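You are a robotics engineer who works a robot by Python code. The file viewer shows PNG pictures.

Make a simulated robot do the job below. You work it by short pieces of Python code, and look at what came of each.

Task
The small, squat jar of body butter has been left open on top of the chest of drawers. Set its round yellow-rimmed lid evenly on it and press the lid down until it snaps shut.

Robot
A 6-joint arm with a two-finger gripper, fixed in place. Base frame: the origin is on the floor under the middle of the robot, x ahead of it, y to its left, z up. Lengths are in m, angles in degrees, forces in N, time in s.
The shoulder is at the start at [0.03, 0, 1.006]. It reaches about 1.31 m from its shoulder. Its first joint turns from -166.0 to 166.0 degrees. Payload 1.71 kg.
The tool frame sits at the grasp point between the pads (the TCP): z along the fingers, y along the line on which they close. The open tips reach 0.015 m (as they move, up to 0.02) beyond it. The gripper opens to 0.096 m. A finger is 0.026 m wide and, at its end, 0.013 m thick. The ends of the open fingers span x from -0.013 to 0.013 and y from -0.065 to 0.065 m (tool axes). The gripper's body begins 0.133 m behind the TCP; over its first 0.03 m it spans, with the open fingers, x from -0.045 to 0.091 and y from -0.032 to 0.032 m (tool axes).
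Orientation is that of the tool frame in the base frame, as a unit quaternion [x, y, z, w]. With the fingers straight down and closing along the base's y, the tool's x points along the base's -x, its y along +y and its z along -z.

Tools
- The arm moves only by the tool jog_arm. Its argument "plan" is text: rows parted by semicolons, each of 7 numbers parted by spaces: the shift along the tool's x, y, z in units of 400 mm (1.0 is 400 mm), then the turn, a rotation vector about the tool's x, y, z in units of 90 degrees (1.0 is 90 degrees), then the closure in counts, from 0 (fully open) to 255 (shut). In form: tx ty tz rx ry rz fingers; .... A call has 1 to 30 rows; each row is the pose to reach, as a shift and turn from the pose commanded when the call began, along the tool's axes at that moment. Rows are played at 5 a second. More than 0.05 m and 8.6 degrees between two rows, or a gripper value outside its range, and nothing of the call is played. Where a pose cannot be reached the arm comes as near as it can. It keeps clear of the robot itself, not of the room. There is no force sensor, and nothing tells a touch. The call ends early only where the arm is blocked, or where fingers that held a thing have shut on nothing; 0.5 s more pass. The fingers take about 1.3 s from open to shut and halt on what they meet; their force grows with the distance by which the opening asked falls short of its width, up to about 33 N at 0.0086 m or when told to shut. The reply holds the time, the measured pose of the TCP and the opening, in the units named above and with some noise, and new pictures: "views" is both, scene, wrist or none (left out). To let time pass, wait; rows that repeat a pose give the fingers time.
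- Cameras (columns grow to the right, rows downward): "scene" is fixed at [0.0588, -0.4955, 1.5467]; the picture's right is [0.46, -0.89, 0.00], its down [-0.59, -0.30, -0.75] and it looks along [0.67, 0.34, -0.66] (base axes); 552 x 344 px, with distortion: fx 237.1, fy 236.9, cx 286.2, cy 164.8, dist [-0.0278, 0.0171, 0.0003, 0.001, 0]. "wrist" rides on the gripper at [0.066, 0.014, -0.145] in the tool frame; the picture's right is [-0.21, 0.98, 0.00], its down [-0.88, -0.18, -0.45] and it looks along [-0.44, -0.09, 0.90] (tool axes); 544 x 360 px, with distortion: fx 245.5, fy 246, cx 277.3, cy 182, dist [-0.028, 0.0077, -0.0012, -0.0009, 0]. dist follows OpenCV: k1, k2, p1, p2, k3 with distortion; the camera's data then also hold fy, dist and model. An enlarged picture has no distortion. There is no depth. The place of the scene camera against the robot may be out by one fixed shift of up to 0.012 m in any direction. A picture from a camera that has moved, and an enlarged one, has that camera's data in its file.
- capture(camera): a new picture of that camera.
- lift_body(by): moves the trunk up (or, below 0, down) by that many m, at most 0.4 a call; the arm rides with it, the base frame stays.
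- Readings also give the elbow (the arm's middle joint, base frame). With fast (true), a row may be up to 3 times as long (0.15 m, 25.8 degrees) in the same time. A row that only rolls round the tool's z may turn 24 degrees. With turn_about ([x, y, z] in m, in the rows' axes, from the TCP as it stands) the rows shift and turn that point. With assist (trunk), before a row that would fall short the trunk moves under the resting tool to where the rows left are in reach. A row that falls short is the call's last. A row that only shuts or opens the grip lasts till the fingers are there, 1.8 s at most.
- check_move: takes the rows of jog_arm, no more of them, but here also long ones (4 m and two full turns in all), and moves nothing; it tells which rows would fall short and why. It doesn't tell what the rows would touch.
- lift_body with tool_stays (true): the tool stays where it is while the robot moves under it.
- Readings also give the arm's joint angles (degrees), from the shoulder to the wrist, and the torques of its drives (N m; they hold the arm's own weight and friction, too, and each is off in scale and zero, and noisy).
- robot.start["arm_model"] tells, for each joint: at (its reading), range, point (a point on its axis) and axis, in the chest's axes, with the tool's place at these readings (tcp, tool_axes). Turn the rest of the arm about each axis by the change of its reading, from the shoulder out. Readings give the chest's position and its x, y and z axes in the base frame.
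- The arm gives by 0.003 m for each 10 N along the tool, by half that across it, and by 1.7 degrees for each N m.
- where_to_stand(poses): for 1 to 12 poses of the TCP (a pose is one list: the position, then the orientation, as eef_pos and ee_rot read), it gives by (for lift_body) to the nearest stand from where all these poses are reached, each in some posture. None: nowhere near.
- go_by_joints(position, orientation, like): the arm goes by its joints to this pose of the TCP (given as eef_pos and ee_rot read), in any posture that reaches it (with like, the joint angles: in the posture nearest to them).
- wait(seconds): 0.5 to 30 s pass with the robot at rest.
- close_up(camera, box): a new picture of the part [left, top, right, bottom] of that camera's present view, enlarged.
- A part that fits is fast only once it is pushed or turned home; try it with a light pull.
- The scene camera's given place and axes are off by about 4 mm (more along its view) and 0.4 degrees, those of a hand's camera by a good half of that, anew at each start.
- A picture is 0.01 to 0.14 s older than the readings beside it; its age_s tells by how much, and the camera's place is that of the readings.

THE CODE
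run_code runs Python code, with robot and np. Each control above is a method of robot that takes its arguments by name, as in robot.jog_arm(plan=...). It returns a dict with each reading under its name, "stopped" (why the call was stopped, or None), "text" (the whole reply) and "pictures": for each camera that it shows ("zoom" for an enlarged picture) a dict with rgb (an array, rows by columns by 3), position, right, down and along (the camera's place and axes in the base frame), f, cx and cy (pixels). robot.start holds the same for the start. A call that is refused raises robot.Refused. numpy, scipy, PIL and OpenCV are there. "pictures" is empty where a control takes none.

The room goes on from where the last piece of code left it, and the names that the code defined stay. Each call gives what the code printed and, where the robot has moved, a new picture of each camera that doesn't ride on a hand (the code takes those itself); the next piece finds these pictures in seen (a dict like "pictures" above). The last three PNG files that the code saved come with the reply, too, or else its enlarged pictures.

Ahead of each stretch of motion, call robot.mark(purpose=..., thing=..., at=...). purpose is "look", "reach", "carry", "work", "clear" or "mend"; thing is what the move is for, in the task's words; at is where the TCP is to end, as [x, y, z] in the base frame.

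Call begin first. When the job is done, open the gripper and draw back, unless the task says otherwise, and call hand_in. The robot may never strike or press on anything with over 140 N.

Request:
begin()

```text
The code runs in /workdir/runs/start0.
time: 0.0
eef_pos: [0.4745, 0.2628, 1.1552]
ee_rot: [0.001, 1.0, 0.0, -0.001]
opening: 0.0961
joint angles: [-31.9, -6.2, 0.0, 101.0, -0.4, 89.3, 32.0]
joint torques: [0.6, -13.83, 1.37, -17.26, 0.28, 0.03, 0.03]
elbow: [-0.0162, -0.0297, 1.5038]
trunk travel left (down, up): [-0.173, 0.217]
chest position: [0.016, -0.0016, 1.0053]
chest axes: [[0.9999, -0.0001, -0.0156], [0.0001, 1.0, 0.0], [0.0156, 0.0, 0.9999]]
at 0 s; pictures: scene
```

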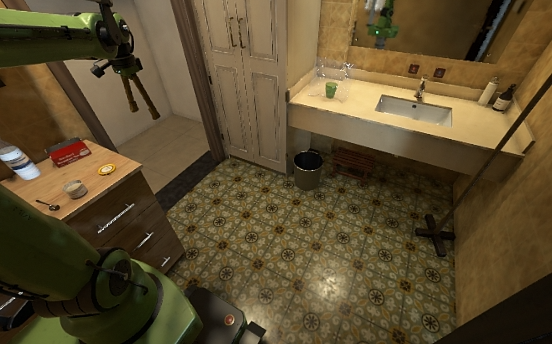

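```python
from PIL import Image
print(robot.start.keys())
print(robot.start['arm_model'])
z=robot.close_up(camera='scene',box=[0,120,160,230])
print(z['text'])
Image.fromarray(z['pictures']['zoom']['rgb']).save('a.png')
z2=robot.close_up(camera='scene',box=[50,155,130,205])
Image.fromarray(z2['pictures']['zoom']['rgb']).save('b.png')
w=robot.capture(camera='wrist')
print(w['text'])
Image.fromarray(w['pictures']['wrist']['rgb']).save('c.png')
for p in (z['pictures']['zoom'],z2['pictures']['zoom'],w['pictures']['wrist']):
    print({k:(v if k!='rgb' else v.shape) for k,v in p.items()})
```

```text
dict_keys(['stopped', 'text', 'time', 'eef_pos', 'ee_rot', 'opening', 'joint angles', 'joint torques', 'elbow', 'trunk travel left (down, up)', 'chest position', 'chest axes', 'pictures', 'arm_model'])
{'at': [-31.91, -6.16, 0.0, 100.97, -0.4, 89.27, 31.99], 'range': [[-164.0, 164.0], [-52.0, 84.0], [0.0, 0.0], [28.0, 167.0], [-164.0, 164.0], [-115.0, 115.0], [-172.0, 172.0]], 'point': [[0.0171, 0.0, -0.1773], [0.0143, 0.0, 0.0006], [-0.0016, -0.0086, 0.1493], [-0.0389, -0.0284, 0.4962], [0.3464, 0.2107, 0.4145], [0.4313, 0.2636, 0.4158], [0.4333, 0.2637, 0.3508]], 'axis': [[0.0156, 0.0, -0.9999], [0.0, 0.0, 0.0], [0.0, 0.0, 0.0], [0.0, 0.0, 0.0], [0.8488, 0.5286, 0.0132], [-0.5284, 0.8488, -0.0151], [0.0301, 0.0009, -0.9996]], 'slides': [False, False, False, False, False, False, False], 'tcp': [0.4389, 0.2638, 0.1639], 'tool_axes': [[-0.9996, 0.0013, -0.0301], [0.0013, 1.0, 0.001], [0.0301, 0.0009, -0.9996]]}
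3.11 times; it has an f, cx and cy of its own
taken
{'position': array([ 0.0588, -0.4955,  1.5467]), 'right': array([ 0.4562, -0.8899,  0.    ]), 'down': array([-0.5891, -0.302 , -0.7495]), 'along': array([ 0.6669,  0.3419, -0.662 ]), 'f': 736.7, 'cx': 902.5, 'cy': 141.4, 'age_s': 0.11, 'rgb': (347, 552, 3)}
{'position': array([ 0.0588, -0.4955,  1.5467]), 'right': array([ 0.4562, -0.8899,  0.    ]), 'down': array([-0.5891, -0.302 , -0.7495]), 'along': array([ 0.6669,  0.3419, -0.662 ]), 'f': 1604.4, 'cx': 1620.4, 'cy': 69.5, 'age_s': 0.11, 'rgb': (347, 552, 3)}
{'position': array([0.4086, 0.277 , 1.3003]), 'right': array([0.2083, 0.9781, 0.0012]), 'down': array([ 0.8768, -0.1874,  0.4429]), 'along': array([ 0.4334, -0.0912, -0.8966]), 'f': 245.5, 'cx': 277.3, 'cy': 182.0, 'fy': 246.0, 'dist': array([-0.028 ,  0.0077, -0.0012, -0.0009,  0.    ]), 'model': 'radial', 'age_s': 0.025, 'rgb': (360, 544, 3)}
at 0 s; pictures: a.png, b.png, c.png
```

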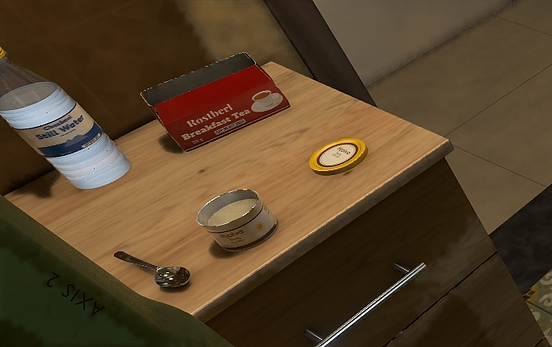

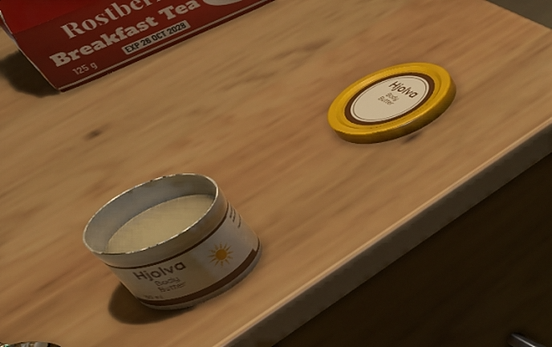

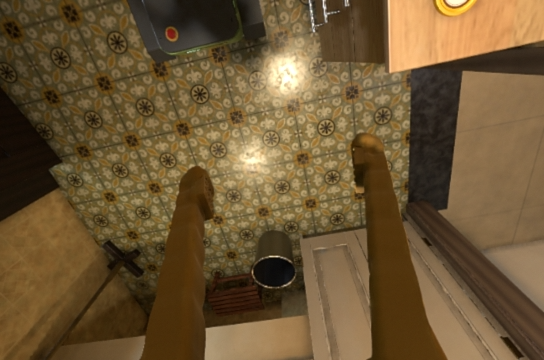

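```python
import cv2
from scipy.spatial.transform import Rotation as Rot
def ray(p,u,v):
    fy=p.get('fy',p['f'])
    if 'dist' in p:
        K=np.array([[p['f'],0,p['cx']],[0,fy,p['cy']],[0,0,1.]])
        x,y=cv2.undistortPoints(np.array([[[u,v]]],float),K,np.array(p['dist']))[0,0]
    else:
        x,y=(u-p['cx'])/p['f'],(v-p['cy'])/fy
    d=p['right']*x+p['down']*y+p['along']
    return np.array(p['position']),d/np.linalg.norm(d)
def proj(p,X):
    X=np.atleast_2d(X)-p['position']
    c=np.stack([X@p['right'],X@p['down'],X@p['along']],1)
    K=np.array([[p['f'],0,p['cx']],[0,p.get('fy',p['f']),p['cy']],[0,0,1.]])
    return cv2.projectPoints(c,np.zeros(3),np.zeros(3),K,np.array(p.get('dist',np.zeros(5))))[0][:,0]
def onz(p,u,v,z):
    o,d=ray(p,u,v); return o+d*(z-o[2])/d[2]
def tri(rs):
    A=sum(np.eye(3)-np.outer(d,d) for o,d in rs); b=sum((np.eye(3)-np.outer(d,d))@o for o,d in rs)
    X=np.linalg.solve(A,b); return X,[np.linalg.norm(np.cross(X-o,d)) for o,d in rs]
def save(p,name,s=1):
    im=Image.fromarray(p['rgb'] if isinstance(p,dict) else p)
    if s!=1: im=im.resize((int(im.width*s),int(im.height*s)),Image.LANCZOS)
    im.save(name)
A=z['pictures']['zoom'];B=z2['pictures']['zoom'];W0=w['pictures']['wrist']
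print(tri([ray(A,447,140),ray(W0,390,70)]))
wz=robot.close_up(camera='wrist',box=[370,0,490,80])['pictures']['zoom']
save(wz,'a.png',2)
sj=robot.close_up(camera='scene',box=[55,172,97,203])['pictures']['zoom']
sl=robot.close_up(camera='scene',box=[90,152,146,184])['pictures']['zoom']
save(sj,'b.png',2);save(sl,'c.png',2)
for p in (wz,sj,sl):
    print({k:(v if k!='rgb' else v.shape) for k,v in p.items()})
```

```text
(array([0.46676224, 0.46214835, 0.84033496]), [np.float64(0.005597373210718254), np.float64(0.005597373210718228)])
{'position': array([0.4086, 0.277 , 1.3003]), 'right': array([0.2083, 0.9781, 0.0012]), 'down': array([ 0.8768, -0.1874,  0.4429]), 'along': array([ 0.4334, -0.0912, -0.8966]), 'f': 1058.6, 'cx': -399.9, 'cy': 800.2, 'age_s': 0.025, 'rgb': (358, 544, 3)}
{'position': array([ 0.0588, -0.4955,  1.5467]), 'right': array([ 0.4562, -0.8899,  0.    ]), 'down': array([-0.5891, -0.302 , -0.7495]), 'along': array([ 0.6669,  0.3419, -0.662 ]), 'f': 2616.1, 'cx': 2627.1, 'cy': -80.3, 'age_s': 0.11, 'rgb': (347, 552, 3)}
{'position': array([ 0.0588, -0.4955,  1.5467]), 'right': array([ 0.4562, -0.8899,  0.    ]), 'down': array([-0.5891, -0.302 , -0.7495]), 'along': array([ 0.6669,  0.3419, -0.662 ]), 'f': 2279.2, 'cx': 1912.4, 'cy': 142.4, 'age_s': 0.11, 'rgb': (347, 552, 3)}
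at 0 s; pictures: a.png, b.png, c.png
```

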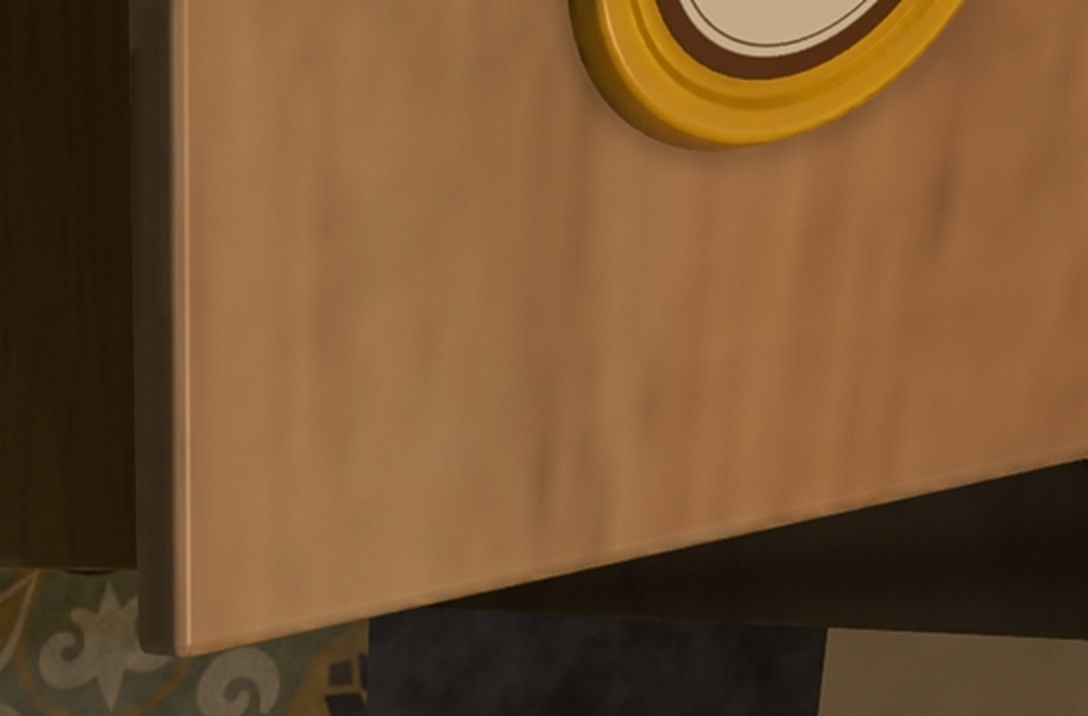

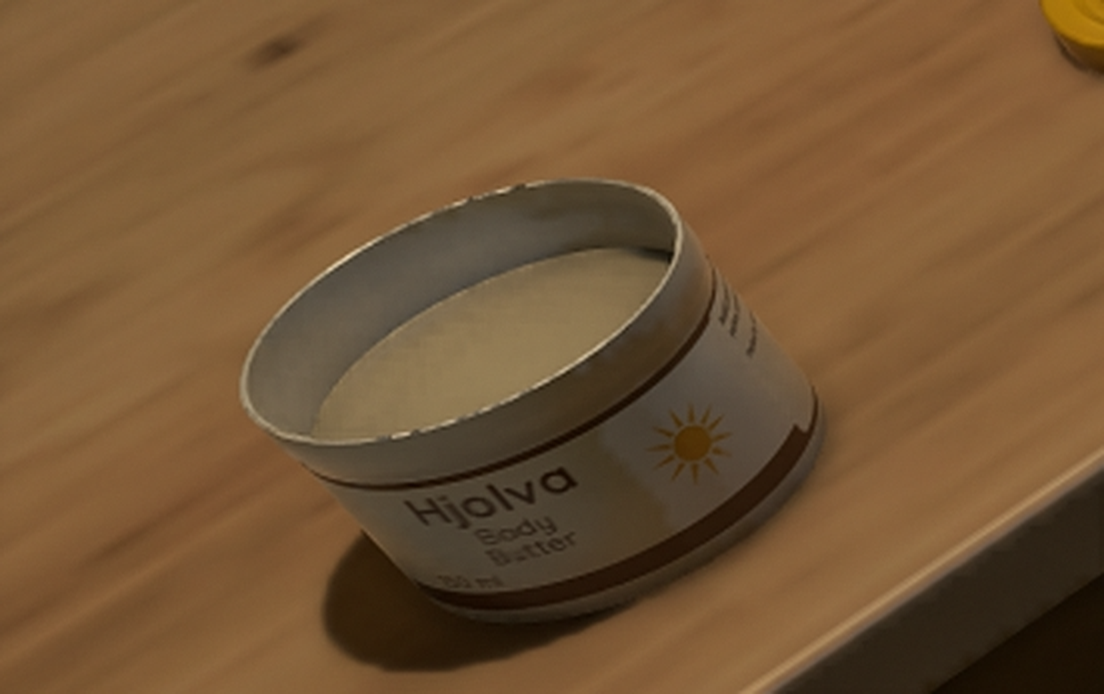

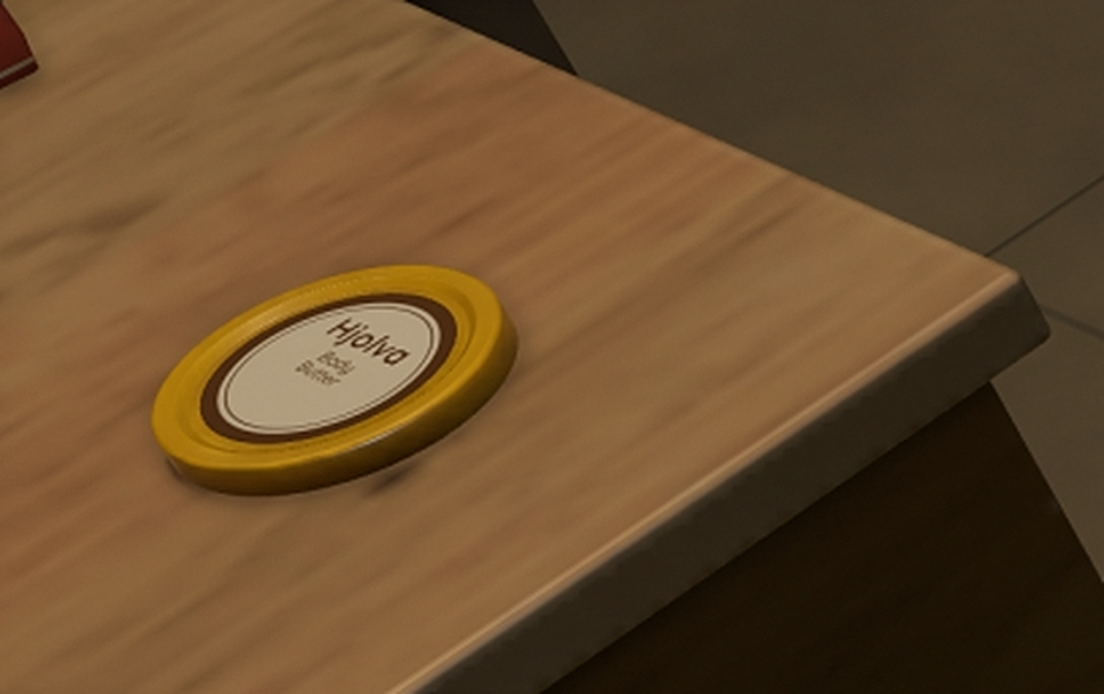

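```python
print(tri([ray(sl,1012/2,270/2),ray(wz,188/2,648/2)]))
def circ(P):
    P=np.array(P);Am=np.c_[2*P[:,:2],np.ones(len(P))];s=np.linalg.lstsq(Am,(P[:,:2]**2).sum(1),rcond=None)[0]
    r=np.sqrt(s[2]+s[0]**2+s[1]**2);return s[:2],r,np.std(np.linalg.norm(P[:,:2]-s[:2],axis=1))
for zt in (0.83,0.84,0.85):
    print(zt)
    print(' lid brown scene',circ([onz(sl,u/2,v/2,zt+.008) for u,v in [(201,405),(260,443),(340,427),(420,382),(457,325),(400,294),(320,308),(240,350)]]))
    print(' lid brown wrist',circ([onz(wz,u/2,v/2,zt+.008) for u,v in [(656,0),(680,44),(720,72),(765,79),(820,63),(865,33),(899,0)]]))
    print(' lid bottom',circ([onz(sl,u/2,v/2,zt) for u,v in [(175,470),(240,496),(320,487),(400,460),(470,415),(517,350)]]))
    print(' lid bottom w',circ([onz(wz,u/2,v/2,zt) for u,v in [(569,10),(585,65),(620,113),(665,143),(710,151)]]))
    print(' jar bottom',circ([onz(sj,u/2,v/2,zt) for u,v in [(440,605),(500,623),(600,610),(700,565),(780,500),(822,420)]]))
    for h in (.04,.045,.05):print(' jar rim',h,circ([onz(sj,u/2,v/2,zt+h) for u,v in [(241,395),(320,448),(450,428),(580,365),(660,295),(682,230),(590,178),(470,197),(350,255),(270,330)]]))
for n,(u,v) in dict(tea1=(185,152),tea2=(290,107),bottle=(105,178),spoon=(172,278),spoon2=(115,255),c1=(195,315),c2=(272,62)).items(): print(n,onz(A,u,v,.84))
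```

```text
(array([0.47019451, 0.46399068, 0.83912578]), [np.float64(0.00480524672736959), np.float64(0.0048052467273697105)])
0.83
 lid brown scene (array([0.3803922 , 0.57345772]), np.float64(0.025026818540758753), np.float64(0.0005082354276792527))
 lid brown wrist (array([0.36659078, 0.57271587]), np.float64(0.025921102019631485), np.float64(7.01427051846286e-05))
 lid bottom (array([0.38067704, 0.57525277]), np.float64(0.03544170722730603), np.float64(0.00015914693570139908))
 lid bottom w (array([0.36523008, 0.5744481 ]), np.float64(0.03741403735258081), np.float64(7.706636101944506e-05))
 jar bottom (array([0.23835906, 0.54011753]), np.float64(0.03031016401063717), np.float64(0.0003665725669971594))
 jar rim 0.04 (array([0.2411973 , 0.55236864]), np.float64(0.03252972853458842), np.float64(0.0004809532870919035))
 jar rim 0.045 (array([0.23984961, 0.54462615]), np.float64(0.03228937292254108), np.float64(0.0004773996201265369))
 jar rim 0.05 (array([0.23850191, 0.53688366]), np.float64(0.03204901731048496), np.float64(0.00047384595316114195))
0.84
 lid brown scene (array([0.37585442, 0.55837436]), np.float64(0.024673681549934743), np.float64(0.0005010640515302889))
 lid brown wrist (array([0.36749949, 0.56631924]), np.float64(0.025360403295455067), np.float64(6.862545004321575e-05))
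 lid bottom (array([0.37618594, 0.56031273]), np.float64(0.03494719477820864), np.float64(0.0001569263840661236))
 lid bottom w (array([0.36615226, 0.56812346]), np.float64(0.036618501793286636), np.float64(7.542769716620878e-05))
 jar bottom (array([0.23585371, 0.52566772]), np.float64(0.029887251159924733), np.float64(0.0003614578388404308))
 jar rim 0.04 (array([0.23850191, 0.53688366]), np.float64(0.03204901731048496), np.float64(0.00047384595316114195))
 jar rim 0.045 (array([0.23715421, 0.52914117]), np.float64(0.03180866169844604), np.float64(0.00047029228619581333))
 jar rim 0.05 (array([0.23580652, 0.52139868]), np.float64(0.03156830608639306), np.float64(0.00046673861923043685))
0.85
 lid brown scene (array([0.37131665, 0.543291  ]), np.float64(0.024320544559084743), np.float64(0.0004938926753812707))
 lid brown wrist (array([0.36840819, 0.55992262]), np.float64(0.024799704571244547), np.float64(6.710819490192543e-05))
 lid bottom (array([0.37169484, 0.54537269]), np.float64(0.03445268232910396), np.float64(0.00015470583243086986))
 lid bottom w (array([0.36707444, 0.56179881]), np.float64(0.03582296623402375), np.float64(7.378903331290767e-05))
 jar bottom (array([0.23334835, 0.51121792]), np.float64(0.029464338309213634), np.float64(0.0003563431106836391))
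 jar rim 0.04 (array([0.23580652, 0.52139868]), np.float64(0.03156830608639306), np.float64(0.00046673861923043685))
 jar rim 0.045 (array([0.23445882, 0.51365619]), np.float64(0.03132795047435314), np.float64(0.00046318495226509263))
 jar rim 0.05 (array([0.23311112, 0.5059137 ]), np.float64(0.031087594862298937), np.float64(0.0004596312852997622))
tea1 [0.283707   0.76947019 0.84      ]
tea2 [0.41397288 0.7396694  0.84      ]
bottle [0.20411746 0.80851279 0.84      ]
spoon [0.151713   0.53530462 0.84      ]
spoon2 [0.13914466 0.63747149 0.84      ]
c1 [0.13461187 0.45284066 0.84      ]
c2 [0.47214917 0.88582883 0.84      ]
at 0 s; pictures: none, as the robot has not moved
```

```python
from scipy.spatial.transform import Slerp
cmdp=np.array(robot.start['eef_pos']);cmdR=Rot.from_quat(robot.start['ee_rot'])
def Rdown(yaw): return Rot.from_euler('z',yaw,degrees=True)*Rot.from_quat([0,1,0,0])
def rows(poses):
    out=[]
    for p,R,g in poses:
        t=cmdR.inv().apply(np.array(p)-cmdp)/0.4
        r=(cmdR.inv()*R).as_rotvec(degrees=True)/90
        out.append(' '.join('%.6f'%x for x in (*t,*r))+' %d'%round(g))
    return '; '.join(out)
def play(poses,**kw):
    global cmdp,cmdR,last
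    last=robot.jog_arm(plan=rows(poses),**kw)
    cmdp=np.array(poses[-1][0],float);cmdR=poses[-1][1]
    print(last['text']);print('stopped',last['stopped'],'cmd',cmdp,'err',np.array(last['eef_pos'])-cmdp,(Rot.from_quat(last['ee_rot'])*cmdR.inv()).as_rotvec(degrees=True))
    return last
def ease(n):
    s=np.arange(1,n+1)/n; return s*s*(3-2*s)
def bez(pts,R,g,n,g0=None):
    P=[cmdp]+[np.array(p,float) for p in pts]
    sl_=Slerp([0,1],Rot.concatenate([cmdR,R]));out=[]
    for s in ease(n):
        Q=P
        while len(Q)>1: Q=[a*(1-s)+b*s for a,b in zip(Q[:-1],Q[1:])]
        out.append((Q[0],sl_(min(s,1)),g if g0 is None else g0+(g-g0)*s))
    return out
RG=Rdown(80)
ps=bez([[0.39,0.52,1.12],[0.367,0.570,0.93]],RG,0,18)
c=robot.check_move(plan=rows(ps));print(c['text'])
print(robot.where_to_stand(poses=[[0.367,0.57,0.85,*RG.as_quat()],[0.227,0.535,0.88,*RG.as_quat()]])['text'])
```

```text
would fall short: row 12, 13, 14, 15, 16, 17, 18 (row 12: the arm would meet the robot's body; short by 0.006 m and 1.0 degrees; another posture of the arm reaches the last pose; with assist the robot looks for a place from which the rows are in reach)
by: 0.0
at 0 s; pictures: scene
```

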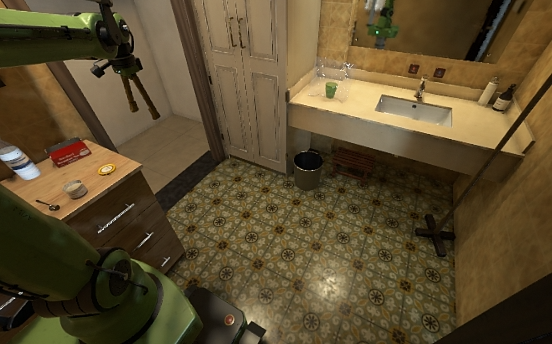

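```python
for yaw in (-100,-60,-30,0,20,40,50,60,70,80,100):
    R=Rdown(yaw)
    ps=bez([[0.39,0.52,1.12],[0.367,0.570,0.93]],R,0,18)+[([0.367,0.57,0.845],R,0),([0.367,0.57,0.92],R,0),([0.227,0.535,0.92],R,0),([0.227,0.535,0.87],R,0)]
    print(yaw,robot.check_move(plan=rows(ps))['text'])
```

```text
-100 would fall short: row 12, 13, 14, 15, 16, 17, 18, 19, 20, 21, 22 (row 12: the arm would meet the robot's body; short by 0.006 m and 2.0 degrees; another posture of the arm reaches the last pose; with assist the robot looks for a place from which the rows are in reach)
-60 would fall short: row 12, 13, 14, 15, 16, 17, 18, 19, 20, 21, 22 (row 12: the arm would meet the robot's body; short by 0.006 m and 1.0 degrees; another posture of the arm reaches the last pose; with assist the robot looks for a place from which the rows are in reach)
-30 would fall short: row 12, 13, 14, 15, 16, 17, 18, 19, 20, 21, 22 (row 12: the arm would meet the robot's body; short by 0.006 m and 0.0 degrees; another posture of the arm reaches the last pose; with assist the robot looks for a place from which the rows are in reach)
0 would fall short: row 12, 13, 14, 15, 16, 17, 18, 19, 20, 21, 22 (row 12: the arm would meet the robot's body; short by 0.006 m and 0.0 degrees; another posture of the arm reaches the last pose; with assist the robot looks for a place from which the rows are in reach)
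20 would fall short: row 12, 13, 14, 15, 16, 17, 18, 19, 20, 21, 22 (row 12: the arm would meet the robot's body; short by 0.006 m and 0.0 degrees; another posture of the arm reaches the last pose; with assist the robot looks for a place from which the rows are in reach)
40 would fall short: row 12, 13, 14, 15, 16, 17, 18, 19, 20, 21, 22 (row 12: the arm would meet the robot's body; short by 0.006 m and 1.0 degrees; another posture of the arm reaches the last pose; with assist the robot looks for a place from which the rows are in reach)
50 would fall short: row 12, 13, 14, 15, 16, 17, 18, 19, 20, 21, 22 (row 12: the arm would meet the robot's body; short by 0.006 m and 1.0 degrees; another posture of the arm reaches the last pose; with assist the robot looks for a place from which the rows are in reach)
60 would fall short: row 12, 13, 14, 15, 16, 17, 18, 19, 20, 21, 22 (row 12: the arm would meet the robot's body; short by 0.006 m and 1.0 degrees; another posture of the arm reaches the last pose; with assist the robot looks for a place from which the rows are in reach)
70 would fall short: row 12, 13, 14, 15, 16, 17, 18, 19, 20, 21, 22 (row 12: the arm would meet the robot's body; short by 0.006 m and 1.0 degrees; another posture of the arm reaches the last pose; with assist the robot looks for a place from which the rows are in reach)
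80 would fall short: row 12, 13, 14, 15, 16, 17, 18, 19, 20, 21, 22 (row 12: the arm would meet the robot's body; short by 0.006 m and 1.0 degrees; another posture of the arm reaches the last pose; with assist the robot looks for a place from which the rows are in reach)
100 would fall short: row 12, 13, 14, 15, 16, 17, 18, 19, 20, 21, 22 (row 12: the arm would meet the robot's body; short by 0.006 m and 2.0 degrees; another posture of the arm reaches the last pose; with assist the robot looks for a place from which the rows are in reach)
at 0 s; pictures: scene
```

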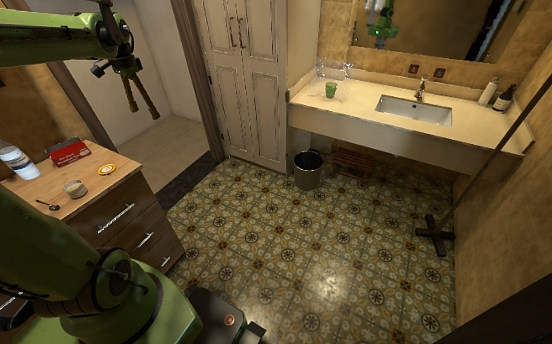

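```python
R=Rdown(60)
for p in ([0.367,0.57,1.155],[0.367,0.57,1.05],[0.367,0.57,1.0],[0.367,0.57,0.93],[0.367,0.57,0.845],[0.227,0.535,1.155],[0.227,0.535,1.0],[0.227,0.535,0.92],[0.227,0.535,0.87],[0.4745,0.2628,0.85],[0.6,0.26,0.85],[0.45,0.45,0.9],[0.3,0.55,0.9]):
    print(p,robot.check_move(plan=rows([(p,R,0)]))['text'])
c=robot.check_move(plan=rows([([0.367,0.57,0.845],R,0)]));print({k:v for k,v in c.items() if k!='pictures'})
import inspect
print([m for m in dir(robot) if not m.startswith('_')])
```

```text
[0.367, 0.57, 1.155] would fall short: row 1 (row 1: the arm would meet the robot's body; short by 0.02 m and 4.0 degrees; the last pose is in reach with the trunk moved by 0.05 m; with assist the robot looks for a place from which the rows are in reach)
[0.367, 0.57, 1.05] would fall short: row 1 (row 1: the arm would meet the robot's body; short by 0.018 m and 3.0 degrees; the last pose is in reach with the trunk moved by -0.05 m; with assist the robot looks for a place from which the rows are in reach)
[0.367, 0.57, 1.0] would fall short: row 1 (row 1: the arm would meet the robot's body; short by 0.051 m and 9.0 degrees; another posture of the arm reaches the last pose; with assist the robot looks for a place from which the rows are in reach)
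[0.367, 0.57, 0.93] would fall short: row 1 (row 1: the arm would meet the robot's body; short by 0.104 m and 16.0 degrees; another posture of the arm reaches the last pose; with assist the robot looks for a place from which the rows are in reach)
[0.367, 0.57, 0.845] would fall short: row 1 (row 1: the arm would meet the robot's body; short by 0.172 m and 23.0 degrees; another posture of the arm reaches the last pose; with assist the robot looks for a place from which the rows are in reach)
[0.227, 0.535, 1.155] would fall short: row 1 (row 1: the arm would meet the robot's body; short by 0.087 m and 15.0 degrees; the last pose is in reach with the trunk moved by 0.2 m; with assist the robot looks for a place from which the rows are in reach)
[0.227, 0.535, 1.0] would fall short: row 1 (row 1: the arm would meet the robot's body; short by 0.017 m and 3.0 degrees; the last pose is in reach with the trunk moved by 0.05 m; with assist the robot looks for a place from which the rows are in reach)
[0.227, 0.535, 0.92] would fall short: row 1 (row 1: the arm would meet the robot's body; short by 0.005 m and 1.0 degrees; the last pose is in reach with the trunk moved by -0.05 m; with assist the robot looks for a place from which the rows are in reach)
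[0.227, 0.535, 0.87] would fall short: row 1 (row 1: the arm would meet the robot's body; short by 0.057 m and 7.0 degrees; another posture of the arm reaches the last pose; with assist the robot looks for a place from which the rows are in reach)
[0.4745, 0.2628, 0.85] every row is in reach
[0.6, 0.26, 0.85] every row is in reach
[0.45, 0.45, 0.9] would fall short: row 1 (row 1: the arm would meet the robot's body; short by 0.069 m and 14.0 degrees; another posture of the arm reaches the last pose; with assist the robot looks for a place from which the rows are in reach)
[0.3, 0.55, 0.9] would fall short: row 1 (row 1: the arm would meet the robot's body; short by 0.071 m and 11.0 degrees; another posture of the arm reaches the last pose; with assist the robot looks for a place from which the rows are in reach)
{'stopped': None, 'text': "would fall short: row 1 (row 1: the arm would meet the robot's body; short by 0.172 m and 23.0 degrees; another posture of the arm reaches the last pose; with assist the robot looks for a place from which the rows are in reach)", 'would fall short': "row 1 (row 1: the arm would meet the robot's body; short by 0.172 m and 23.0 degrees; another posture of the arm reaches the last pose; with assist the robot looks for a place from which the rows are in reach)"}
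['Refused', 'start']
at 0 s; pictures: scene
```

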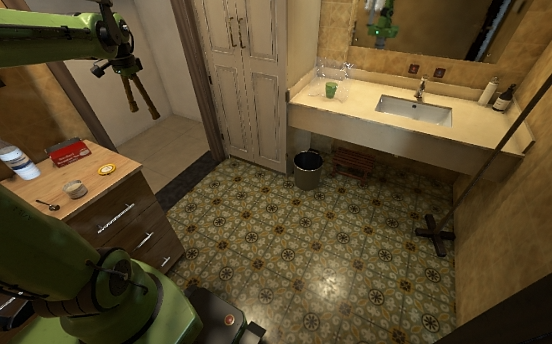

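```python
m=robot.close_up(camera='scene',box=[345,0,435,58])['pictures']['zoom'];save(m,'a.png',2)
R=Rdown(60)
for via in ([0.6,0.3,0.93],[0.65,0.3,0.95],[0.6,0.35,1.0],[0.56,0.36,0.93],[0.6,0.45,1.0]):
    ps=[(via,Rdown(30),0),([0.367,0.57,0.93],R,0),([0.367,0.57,0.845],R,0),([0.367,0.57,0.91],R,0),([0.227,0.535,0.91],R,0),([0.227,0.535,0.87],R,0)]
    print(via,robot.check_move(plan=rows(ps))['text'])
```

```text
[0.6, 0.3, 0.93] would fall short: row 5 (row 5: the arm would meet the robot's body; short by 0.036 m and 0.0 degrees; another posture of the arm reaches the last pose; with assist the robot looks for a place from which the rows are in reach)
[0.65, 0.3, 0.95] would fall short: row 5 (row 5: the arm would meet the robot's body; short by 0.036 m and 0.0 degrees; another posture of the arm reaches the last pose; with assist the robot looks for a place from which the rows are in reach)
[0.6, 0.35, 1.0] would fall short: row 5 (row 5: the arm would meet the robot's body; short by 0.036 m and 0.0 degrees; another posture of the arm reaches the last pose; with assist the robot looks for a place from which the rows are in reach)
[0.56, 0.36, 0.93] would fall short: row 5 (row 5: the arm would meet the robot's body; short by 0.036 m and 0.0 degrees; another posture of the arm reaches the last pose; with assist the robot looks for a place from which the rows are in reach)
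[0.6, 0.45, 1.0] would fall short: row 5 (row 5: the arm would meet the robot's body; short by 0.036 m and 0.0 degrees; another posture of the arm reaches the last pose; with assist the robot looks for a place from which the rows are in reach)
at 0 s; pictures: scene, a.png
```

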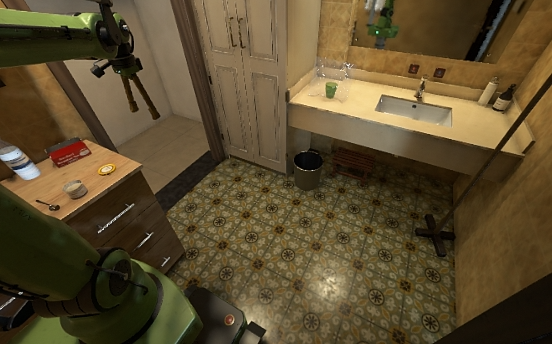

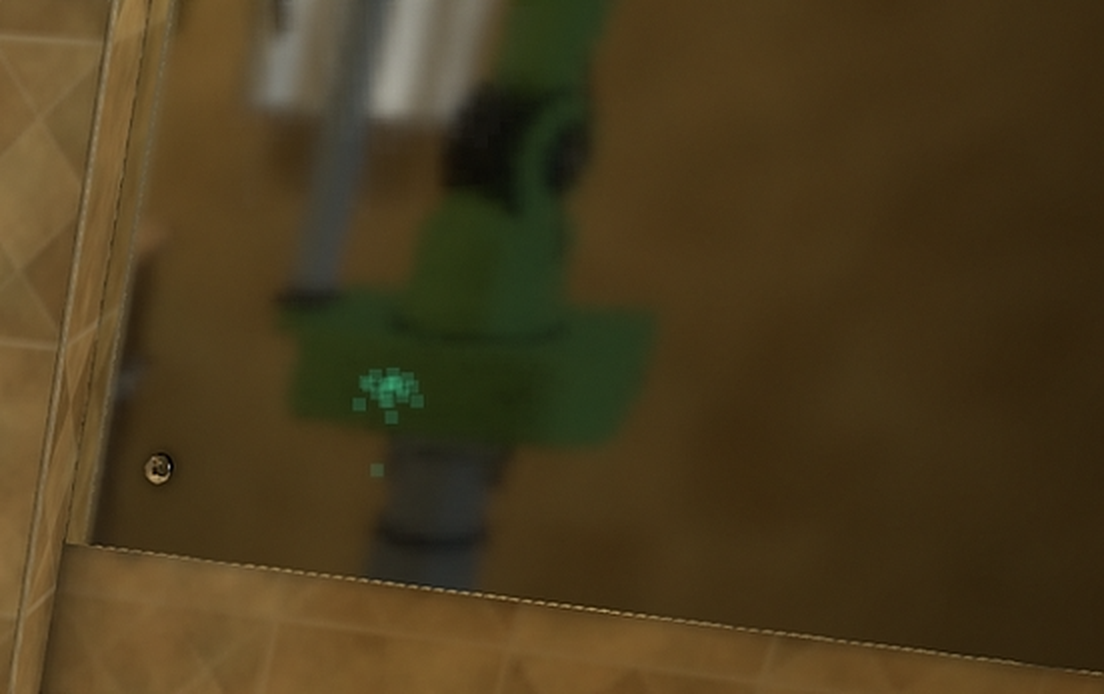

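```python
R=RG
for up in (0.06,0.1,0.14):
  for via in ([0.39,0.52,1.12],[0.46,0.48,1.05],[0.5,0.47,1.02]):
    d=np.array([0,0,-up])
    ps=[(cmdp,cmdR,0)]+bez([via,[0.367,0.570,0.93]],R,0,18)+[([0.367,0.57,0.845],R,0),([0.367,0.57,0.92],R,0),([0.222,0.53,0.93],R,0),([0.222,0.53,0.86],R,0),([0.222,0.53,0.95],R,0),([0.30,0.52,0.99],R,0)]
    print(up,via,robot.check_move(plan=rows([(np.array(p)+d,r,g) for p,r,g in ps]))['text'][:110])
```

```text
0.06 [0.39, 0.52, 1.12] would fall short: row 12, 13, 14, 15, 16, 17, 18, 19, 20, 21, 22, 23, 24, 25 (row 12: the arm would meet the r
0.06 [0.46, 0.48, 1.05] would fall short: row 10, 11, 12, 13, 14, 15, 16, 17, 18, 19, 20, 21, 22, 23, 24, 25 (row 10: the arm would me
0.06 [0.5, 0.47, 1.02] would fall short: row 10, 11, 12, 13, 14, 15, 16, 17, 18, 19, 20, 21, 22, 23, 24, 25 (row 10: the arm would me
0.1 [0.39, 0.52, 1.12] would fall short: row 11, 12, 13, 14, 15, 16, 17, 18, 19, 20, 21, 22, 23, 24, 25 (row 11: the arm would meet t
0.1 [0.46, 0.48, 1.05] would fall short: row 10, 11, 12, 13, 14, 15, 16, 17, 18, 19, 20, 21, 22, 23, 24, 25 (row 10: the arm would me
0.1 [0.5, 0.47, 1.02] would fall short: row 10, 11, 12, 13, 14, 15, 16, 17, 18, 19, 20, 21, 22, 23, 24, 25 (row 10: the arm would me
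0.14 [0.39, 0.52, 1.12] would fall short: row 10, 11, 12, 13, 14, 15, 16, 17, 18, 19, 20, 21, 22, 23, 24, 25 (row 10: the arm would me
0.14 [0.46, 0.48, 1.05] would fall short: row 9, 10, 11, 12, 13, 14, 15, 16, 17, 18, 19, 20, 21, 22, 23, 24, 25 (row 9: the arm would 
0.14 [0.5, 0.47, 1.02] every row is in reach
at 0 s; pictures: scene
```

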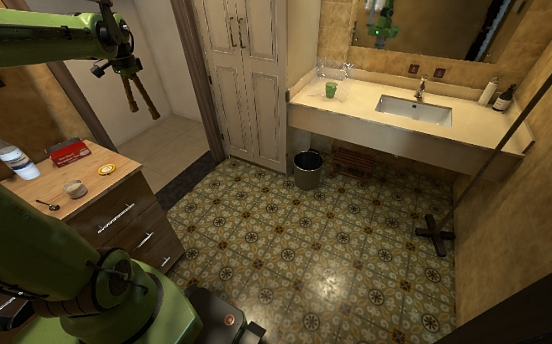

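```python
robot.mark(purpose='reach',thing='round yellow-rimmed lid',at=[0.367,0.570,0.93])
r=robot.lift_body(by=0.14,tool_stays=True);print(r['text'])
cmdp=np.array(r['eef_pos']);cmdR=Rot.from_quat(r['ee_rot'])
ps=bez([[0.52,0.46,1.0],[0.367,0.570,0.93]],RG,0,18)
c=robot.check_move(plan=rows(ps));print(c['text'])
if 'every row' in c['text']:
    r=play(ps,views='wrist');W1=r['pictures']['wrist'];save(W1,'a.png',2)
```

```text
time: 2.6
eef_pos: [0.4758, 0.2629, 1.1537]
ee_rot: [0.001, 1.0, 0.001, -0.001]
opening: 0.0961
joint angles: [-31.9, -0.1, 0.0, 119.9, -0.4, 89.3, 31.9]
joint torques: [0.52, -16.25, 1.22, -15.54, 0.34, 0.06, 0.0]
elbow: [0.0274, -0.0038, 1.6456]
trunk travel left (down, up): [-0.313, 0.077]
chest position: [0.0173, -0.0011, 1.1427]
chest axes: [[0.9999, -0.0001, -0.0156], [0.0001, 1.0, 0.0], [0.0156, 0.0, 0.9999]]
every row is in reach
time: 7.3
eef_pos: [0.3645, 0.5707, 0.9318]
ee_rot: [-0.641, 0.768, 0.001, 0.001]
opening: 0.0961
joint angles: [-60.9, 33.7, 0.0, 143.3, -0.7, 89.4, -19.0]
joint torques: [-0.39, -31.12, 1.15, -11.31, 0.35, -0.04, 0.03]
elbow: [0.1666, 0.2403, 1.5587]
joints allow a turn about the tool's z of: [190.0, -150.0]
trunk travel left (down, up): [-0.313, 0.077]
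chest position: [0.0173, -0.0011, 1.1428]
chest axes: [[0.9999, -0.0001, -0.0156], [0.0001, 1.0, -0.0001], [0.0156, 0.0001, 0.9999]]
stopped None cmd [0.367 0.57  0.93 ] err [-0.0025  0.0007  0.0018] [ 0.16138346 -0.01411922 -0.30085695]
at 7 s; pictures: scene, a.png
```

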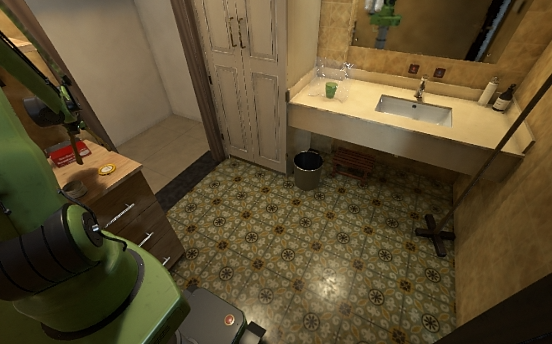

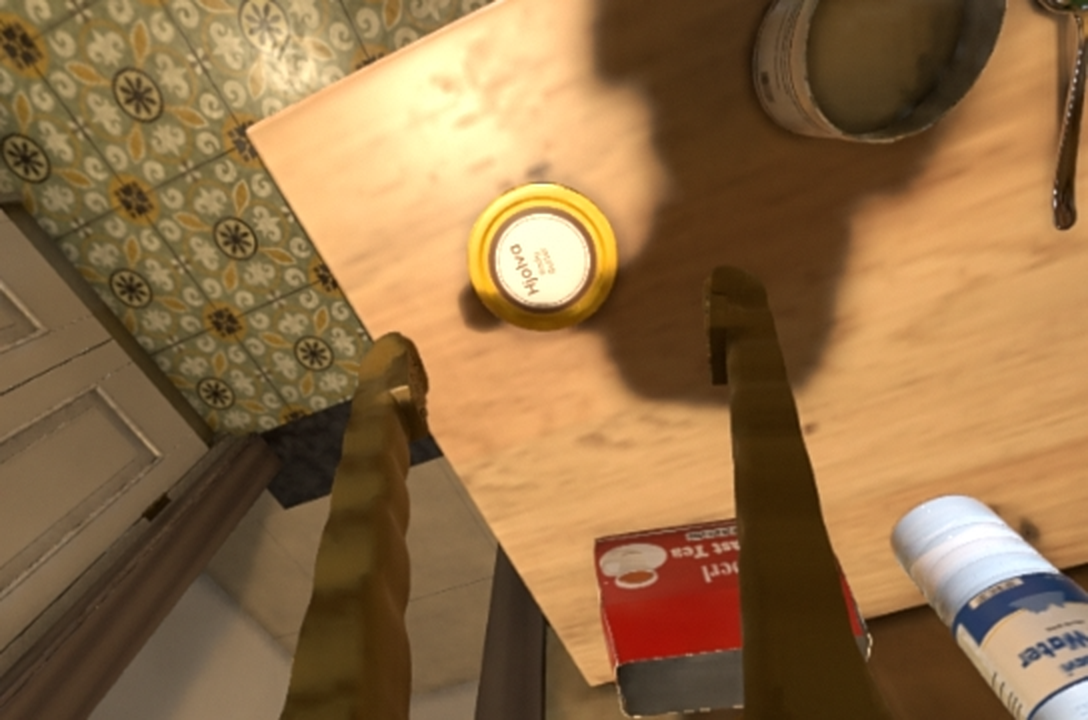

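```python
def zoom(cam,box): return robot.close_up(camera=cam,box=box)['pictures']['zoom']
L1=zoom('wrist',[205,84,340,174]);J1=zoom('wrist',[365,0,515,100]);C1=zoom('wrist',[90,40,180,100])
save(L1,'a.png',2);save(J1,'b.png',2);save(C1,'c.png',2)
for p in (W1,L1,J1,C1):
    print({k:(v if k!='rgb' else v.shape) for k,v in p.items()})
```

```text
{'position': array([0.341 , 0.5049, 1.0768]), 'right': array([-0.9272,  0.3746,  0.0011]), 'down': array([0.3356, 0.8294, 0.4468]), 'along': array([ 0.1664,  0.4146, -0.8946]), 'f': 245.5, 'cx': 277.3, 'cy': 182.0, 'fy': 246.0, 'dist': array([-0.028 ,  0.0077, -0.0012, -0.0009,  0.    ]), 'model': 'radial', 'age_s': 0.022, 'rgb': (360, 544, 3)}
{'position': array([0.341 , 0.5049, 1.0768]), 'right': array([-0.9272,  0.3746,  0.0011]), 'down': array([0.3356, 0.8294, 0.4468]), 'along': array([ 0.1664,  0.4146, -0.8946]), 'f': 974.6, 'cx': 290.8, 'cy': 390.1, 'age_s': 0.022, 'rgb': (358, 544, 3)}
{'position': array([0.341 , 0.5049, 1.0768]), 'right': array([-0.9272,  0.3746,  0.0011]), 'down': array([0.3356, 0.8294, 0.4468]), 'along': array([ 0.1664,  0.4146, -0.8946]), 'f': 850.1, 'cx': -303.6, 'cy': 643.2, 'age_s': 0.022, 'rgb': (358, 544, 3)}
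{'position': array([0.341 , 0.5049, 1.0768]), 'right': array([-0.9272,  0.3746,  0.0011]), 'down': array([0.3356, 0.8294, 0.4468]), 'along': array([ 0.1664,  0.4146, -0.8946]), 'f': 1427.3, 'cx': 1109.2, 'cy': 836.1, 'age_s': 0.022, 'rgb': (358, 544, 3)}
at 7 s; pictures: a.png, b.png, c.png
```

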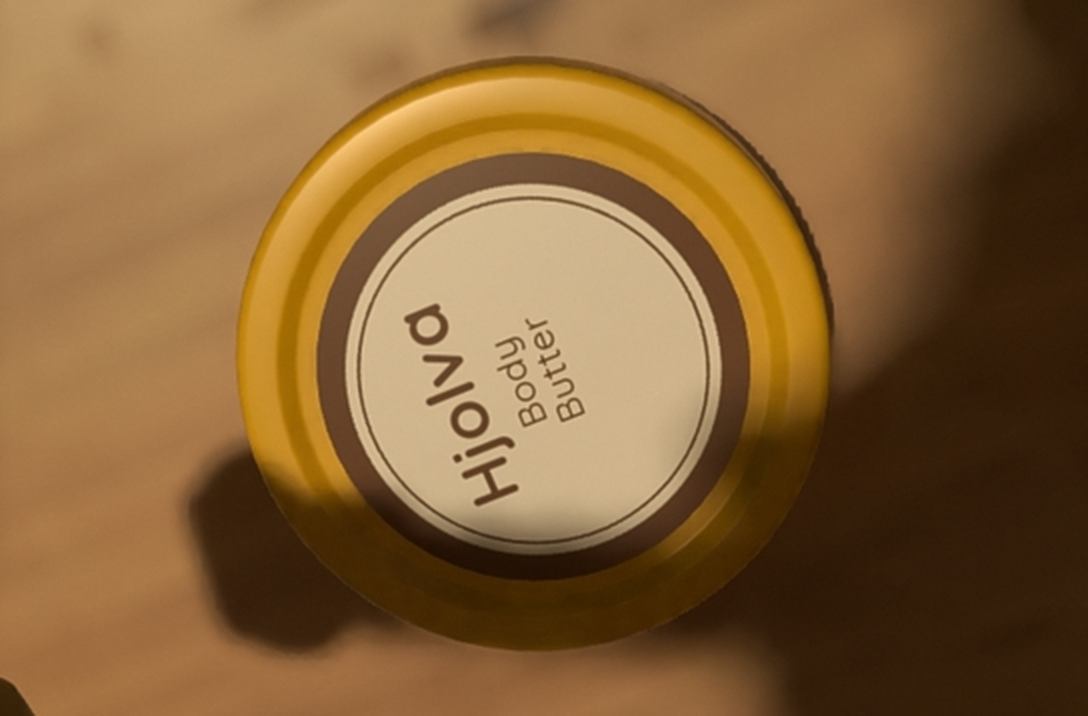

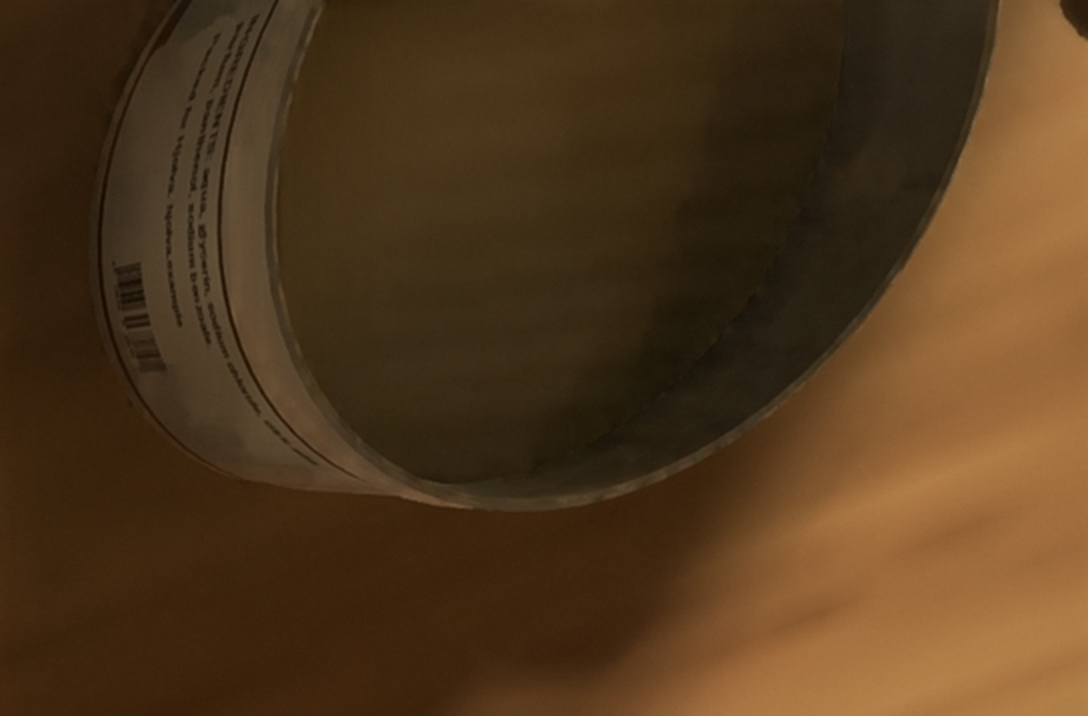

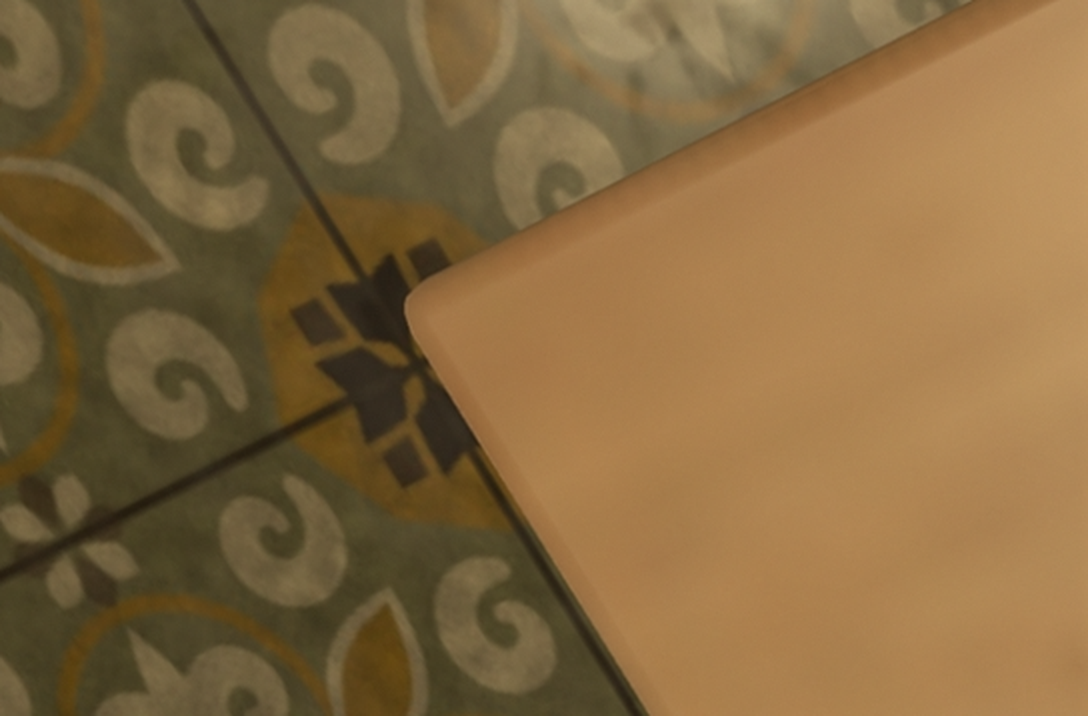

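```python
from scipy.ndimage import map_coordinates,gaussian_filter
def edgefit(p,c,r,z,dr=0.002,sign=0,ch=None,angs=np.arange(0,360,4),minstr=0):
    im=p['rgb'].astype(float);g=gaussian_filter(im.mean(2) if ch is None else im@np.array(ch),0.7)
    pts=[];rs=np.linspace(r-dr,r+dr,81)
    for a in np.radians(angs):
        X=np.c_[c[0]+rs*np.cos(a),c[1]+rs*np.sin(a),np.full(len(rs),z)];uv=proj(p,X)
        if uv.min()<1 or uv[:,0].max()>g.shape[1]-2 or uv[:,1].max()>g.shape[0]-2: continue
        v=map_coordinates(g,[uv[:,1],uv[:,0]],order=3);d=np.gradient(v)
        d=np.abs(d) if sign==0 else d*sign
        i=d.argmax()
        if 2<i<78 and d[i]>minstr: pts.append(uv[i])
    return np.array(pts)
def cz(p,pts,z):
    P=np.array([onz(p,u,v,z) for u,v in pts])
    for _ in range(4):
        c,r,s=circ(P);e=np.abs(np.linalg.norm(P[:,:2]-c,axis=1)-r);P=P[e<max(2.2*s,1e-4)]
    return np.round([*c,r,s],5)
h=lambda L:np.array(L)/2-0.25
br=h([(317,365),(533,152),(750,365),(535,580),(380,214),(687,214)])
c=cz(L1,br,0.843);brE=edgefit(L1,c[:2],c[2],0.843,0.0012,1)
bw=h([(656,0),(680,44),(720,72),(765,79),(820,63),(865,33),(899,0)]);c=cz(wz,bw,0.843);bwE=edgefit(wz,c[:2],c[2],0.843,0.0015,1)
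outer=h([(237,355),(831,355),(535,651),(535,62),(324,566),(325,146)])
jr=h([(318,0),(283,100),(267,200),(275,300),(305,385),(370,465),(450,503),(530,511),(620,496),(720,450),(820,372),(900,272),(965,140),(998,10)])
jrs=h([(241,395),(320,448),(450,428),(580,365),(660,295),(682,230),(590,178),(470,197),(350,255),(270,330)])
jb=h([(160,20),(115,110),(92,220),(95,310),(125,390),(180,448)])
for zz in (0.835,0.84,0.845,0.85):
    print(zz,'L1',cz(L1,brE,zz),'W0',cz(wz,bwE,zz),'outer',cz(L1,outer,zz))
for zz in (0.83,0.835,0.84): print(zz,'jar bottom',cz(J1,jb,zz))
for zz in (0.87,0.875,0.88,0.885):
    print(zz,'rim',cz(J1,jr,zz),cz(sj,jrs,zz))
print(tri([ray(C1,420/2,305/2),ray(wz,188/2,648/2)]))
def tool(r): return np.array(r['eef_pos']),Rot.from_quat(r['ee_rot'])
F1=zoom('wrist',[160,100,400,260]);im=cv2.resize(F1['rgb'],None,fx=2,fy=2,interpolation=cv2.INTER_CUBIC)
tp,tR=tool(last)
for sy in (-1,1):
    for zz in (0.015,0,-0.015):
        uv=proj(F1,tp+tR.apply([[x,sy*y,zz] for x,y in [(-.013,.048),(.013,.048),(.013,.061),(-.013,.061)]]))
        cv2.polylines(im,[np.int32(uv*2+.5)],True,(0,255,255) if zz>0 else (255,0,255),1)
save(im,'a.png')
S1=zoom('scene',[50,115,140,200]);save(S1,'b.png',2)
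```

```text
0.835 L1 [3.7044e-01 5.6205e-01 2.7200e-02 3.0000e-05] W0 [3.6598e-01 5.7470e-01 2.6520e-02 2.0000e-05] outer [3.7037e-01 5.6214e-01 3.7310e-02 1.1000e-04]
0.84 L1 [3.6983e-01 5.6087e-01 2.6640e-02 3.0000e-05] W0 [3.6644e-01 5.7150e-01 2.6230e-02 2.0000e-05] outer [3.6976e-01 5.6096e-01 3.6540e-02 1.1000e-04]
0.845 L1 [3.6922e-01 5.5969e-01 2.6080e-02 3.0000e-05] W0 [3.669e-01 5.683e-01 2.595e-02 2.000e-05] outer [3.6915e-01 5.5978e-01 3.5770e-02 1.1000e-04]
0.85 L1 [3.6861e-01 5.5851e-01 2.5520e-02 3.0000e-05] W0 [3.6736e-01 5.6510e-01 2.5660e-02 2.0000e-05] outer [3.6854e-01 5.5859e-01 3.4990e-02 1.1000e-04]
0.83 jar bottom [2.2028e-01 5.2432e-01 3.2910e-02 1.1000e-04]
0.835 jar bottom [2.2273e-01 5.2392e-01 3.2240e-02 1.1000e-04]
0.84 jar bottom [2.2517e-01 5.2353e-01 3.1570e-02 1.0000e-04]
0.87 rim [2.1453e-01 5.2590e-01 3.5270e-02 9.0000e-05] [2.4123e-01 5.5258e-01 3.2530e-02 4.8000e-04]
0.875 rim [2.1759e-01 5.2539e-01 3.4420e-02 8.0000e-05] [2.3988e-01 5.4483e-01 3.2290e-02 4.8000e-04]
0.88 rim [2.2064e-01 5.2489e-01 3.3570e-02 8.0000e-05] [2.3853e-01 5.3709e-01 3.2050e-02 4.8000e-04]
0.885 rim [2.2370e-01 5.2438e-01 3.2710e-02 8.0000e-05] [2.3718e-01 5.2935e-01 3.1810e-02 4.7000e-04]
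(array([0.463304  , 0.46087386, 0.84964487]), [np.float64(0.0015974284370512749), np.float64(0.0015974284370513156)])
at 7 s; pictures: a.png, b.png
```

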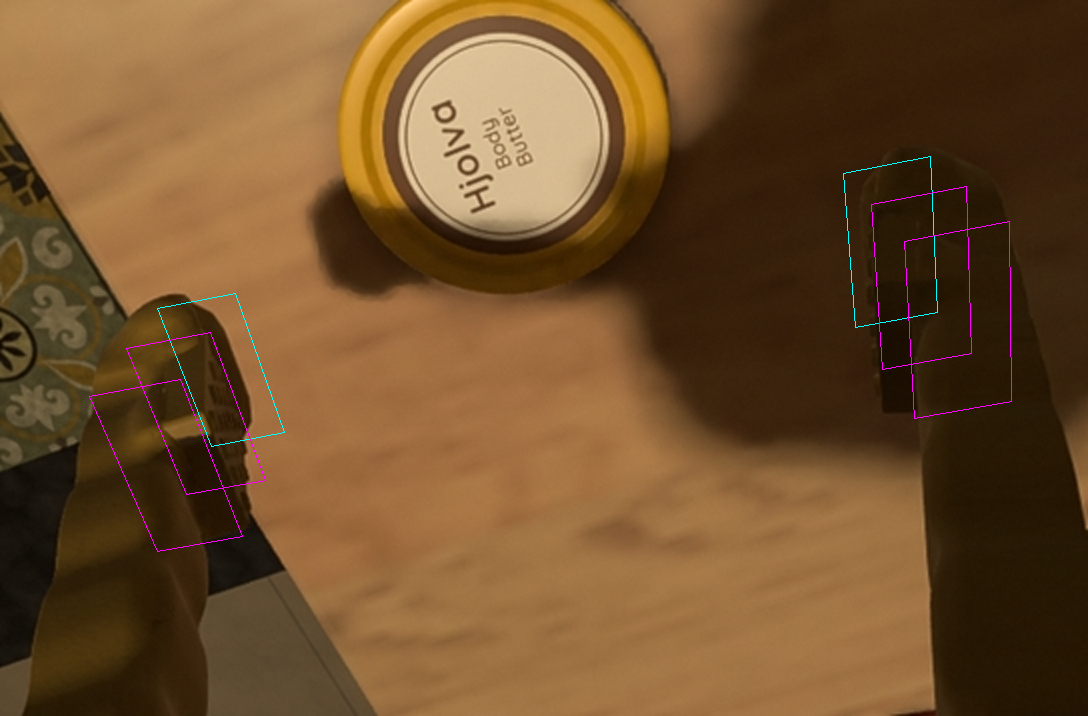

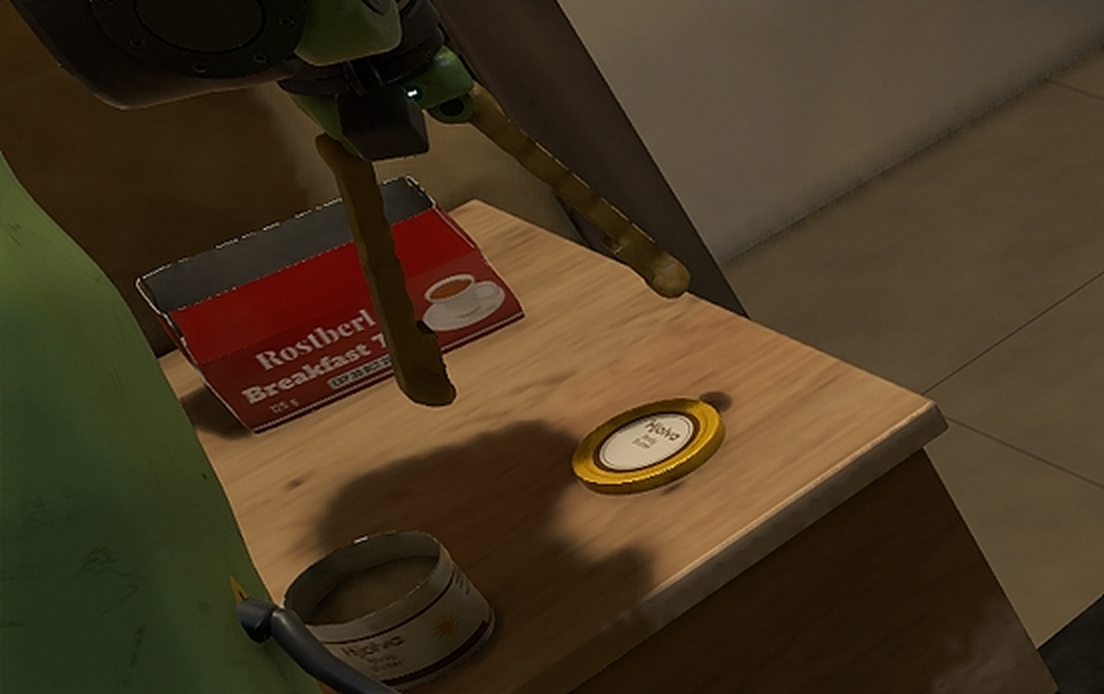

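```python
def bright(p,g=0.6): return (255*(p['rgb']/255.)**g).astype(np.uint8)
FL=zoom('wrist',[160,160,250,230]);FR=zoom('wrist',[325,127,415,197])
SF=zoom('scene',[76,132,112,168])
save(bright(FL),'a.png',2);save(bright(FR,.5),'b.png',2);save(bright(SF),'c.png',2)
```

```text
at 7 s; pictures: a.png, b.png, c.png
```

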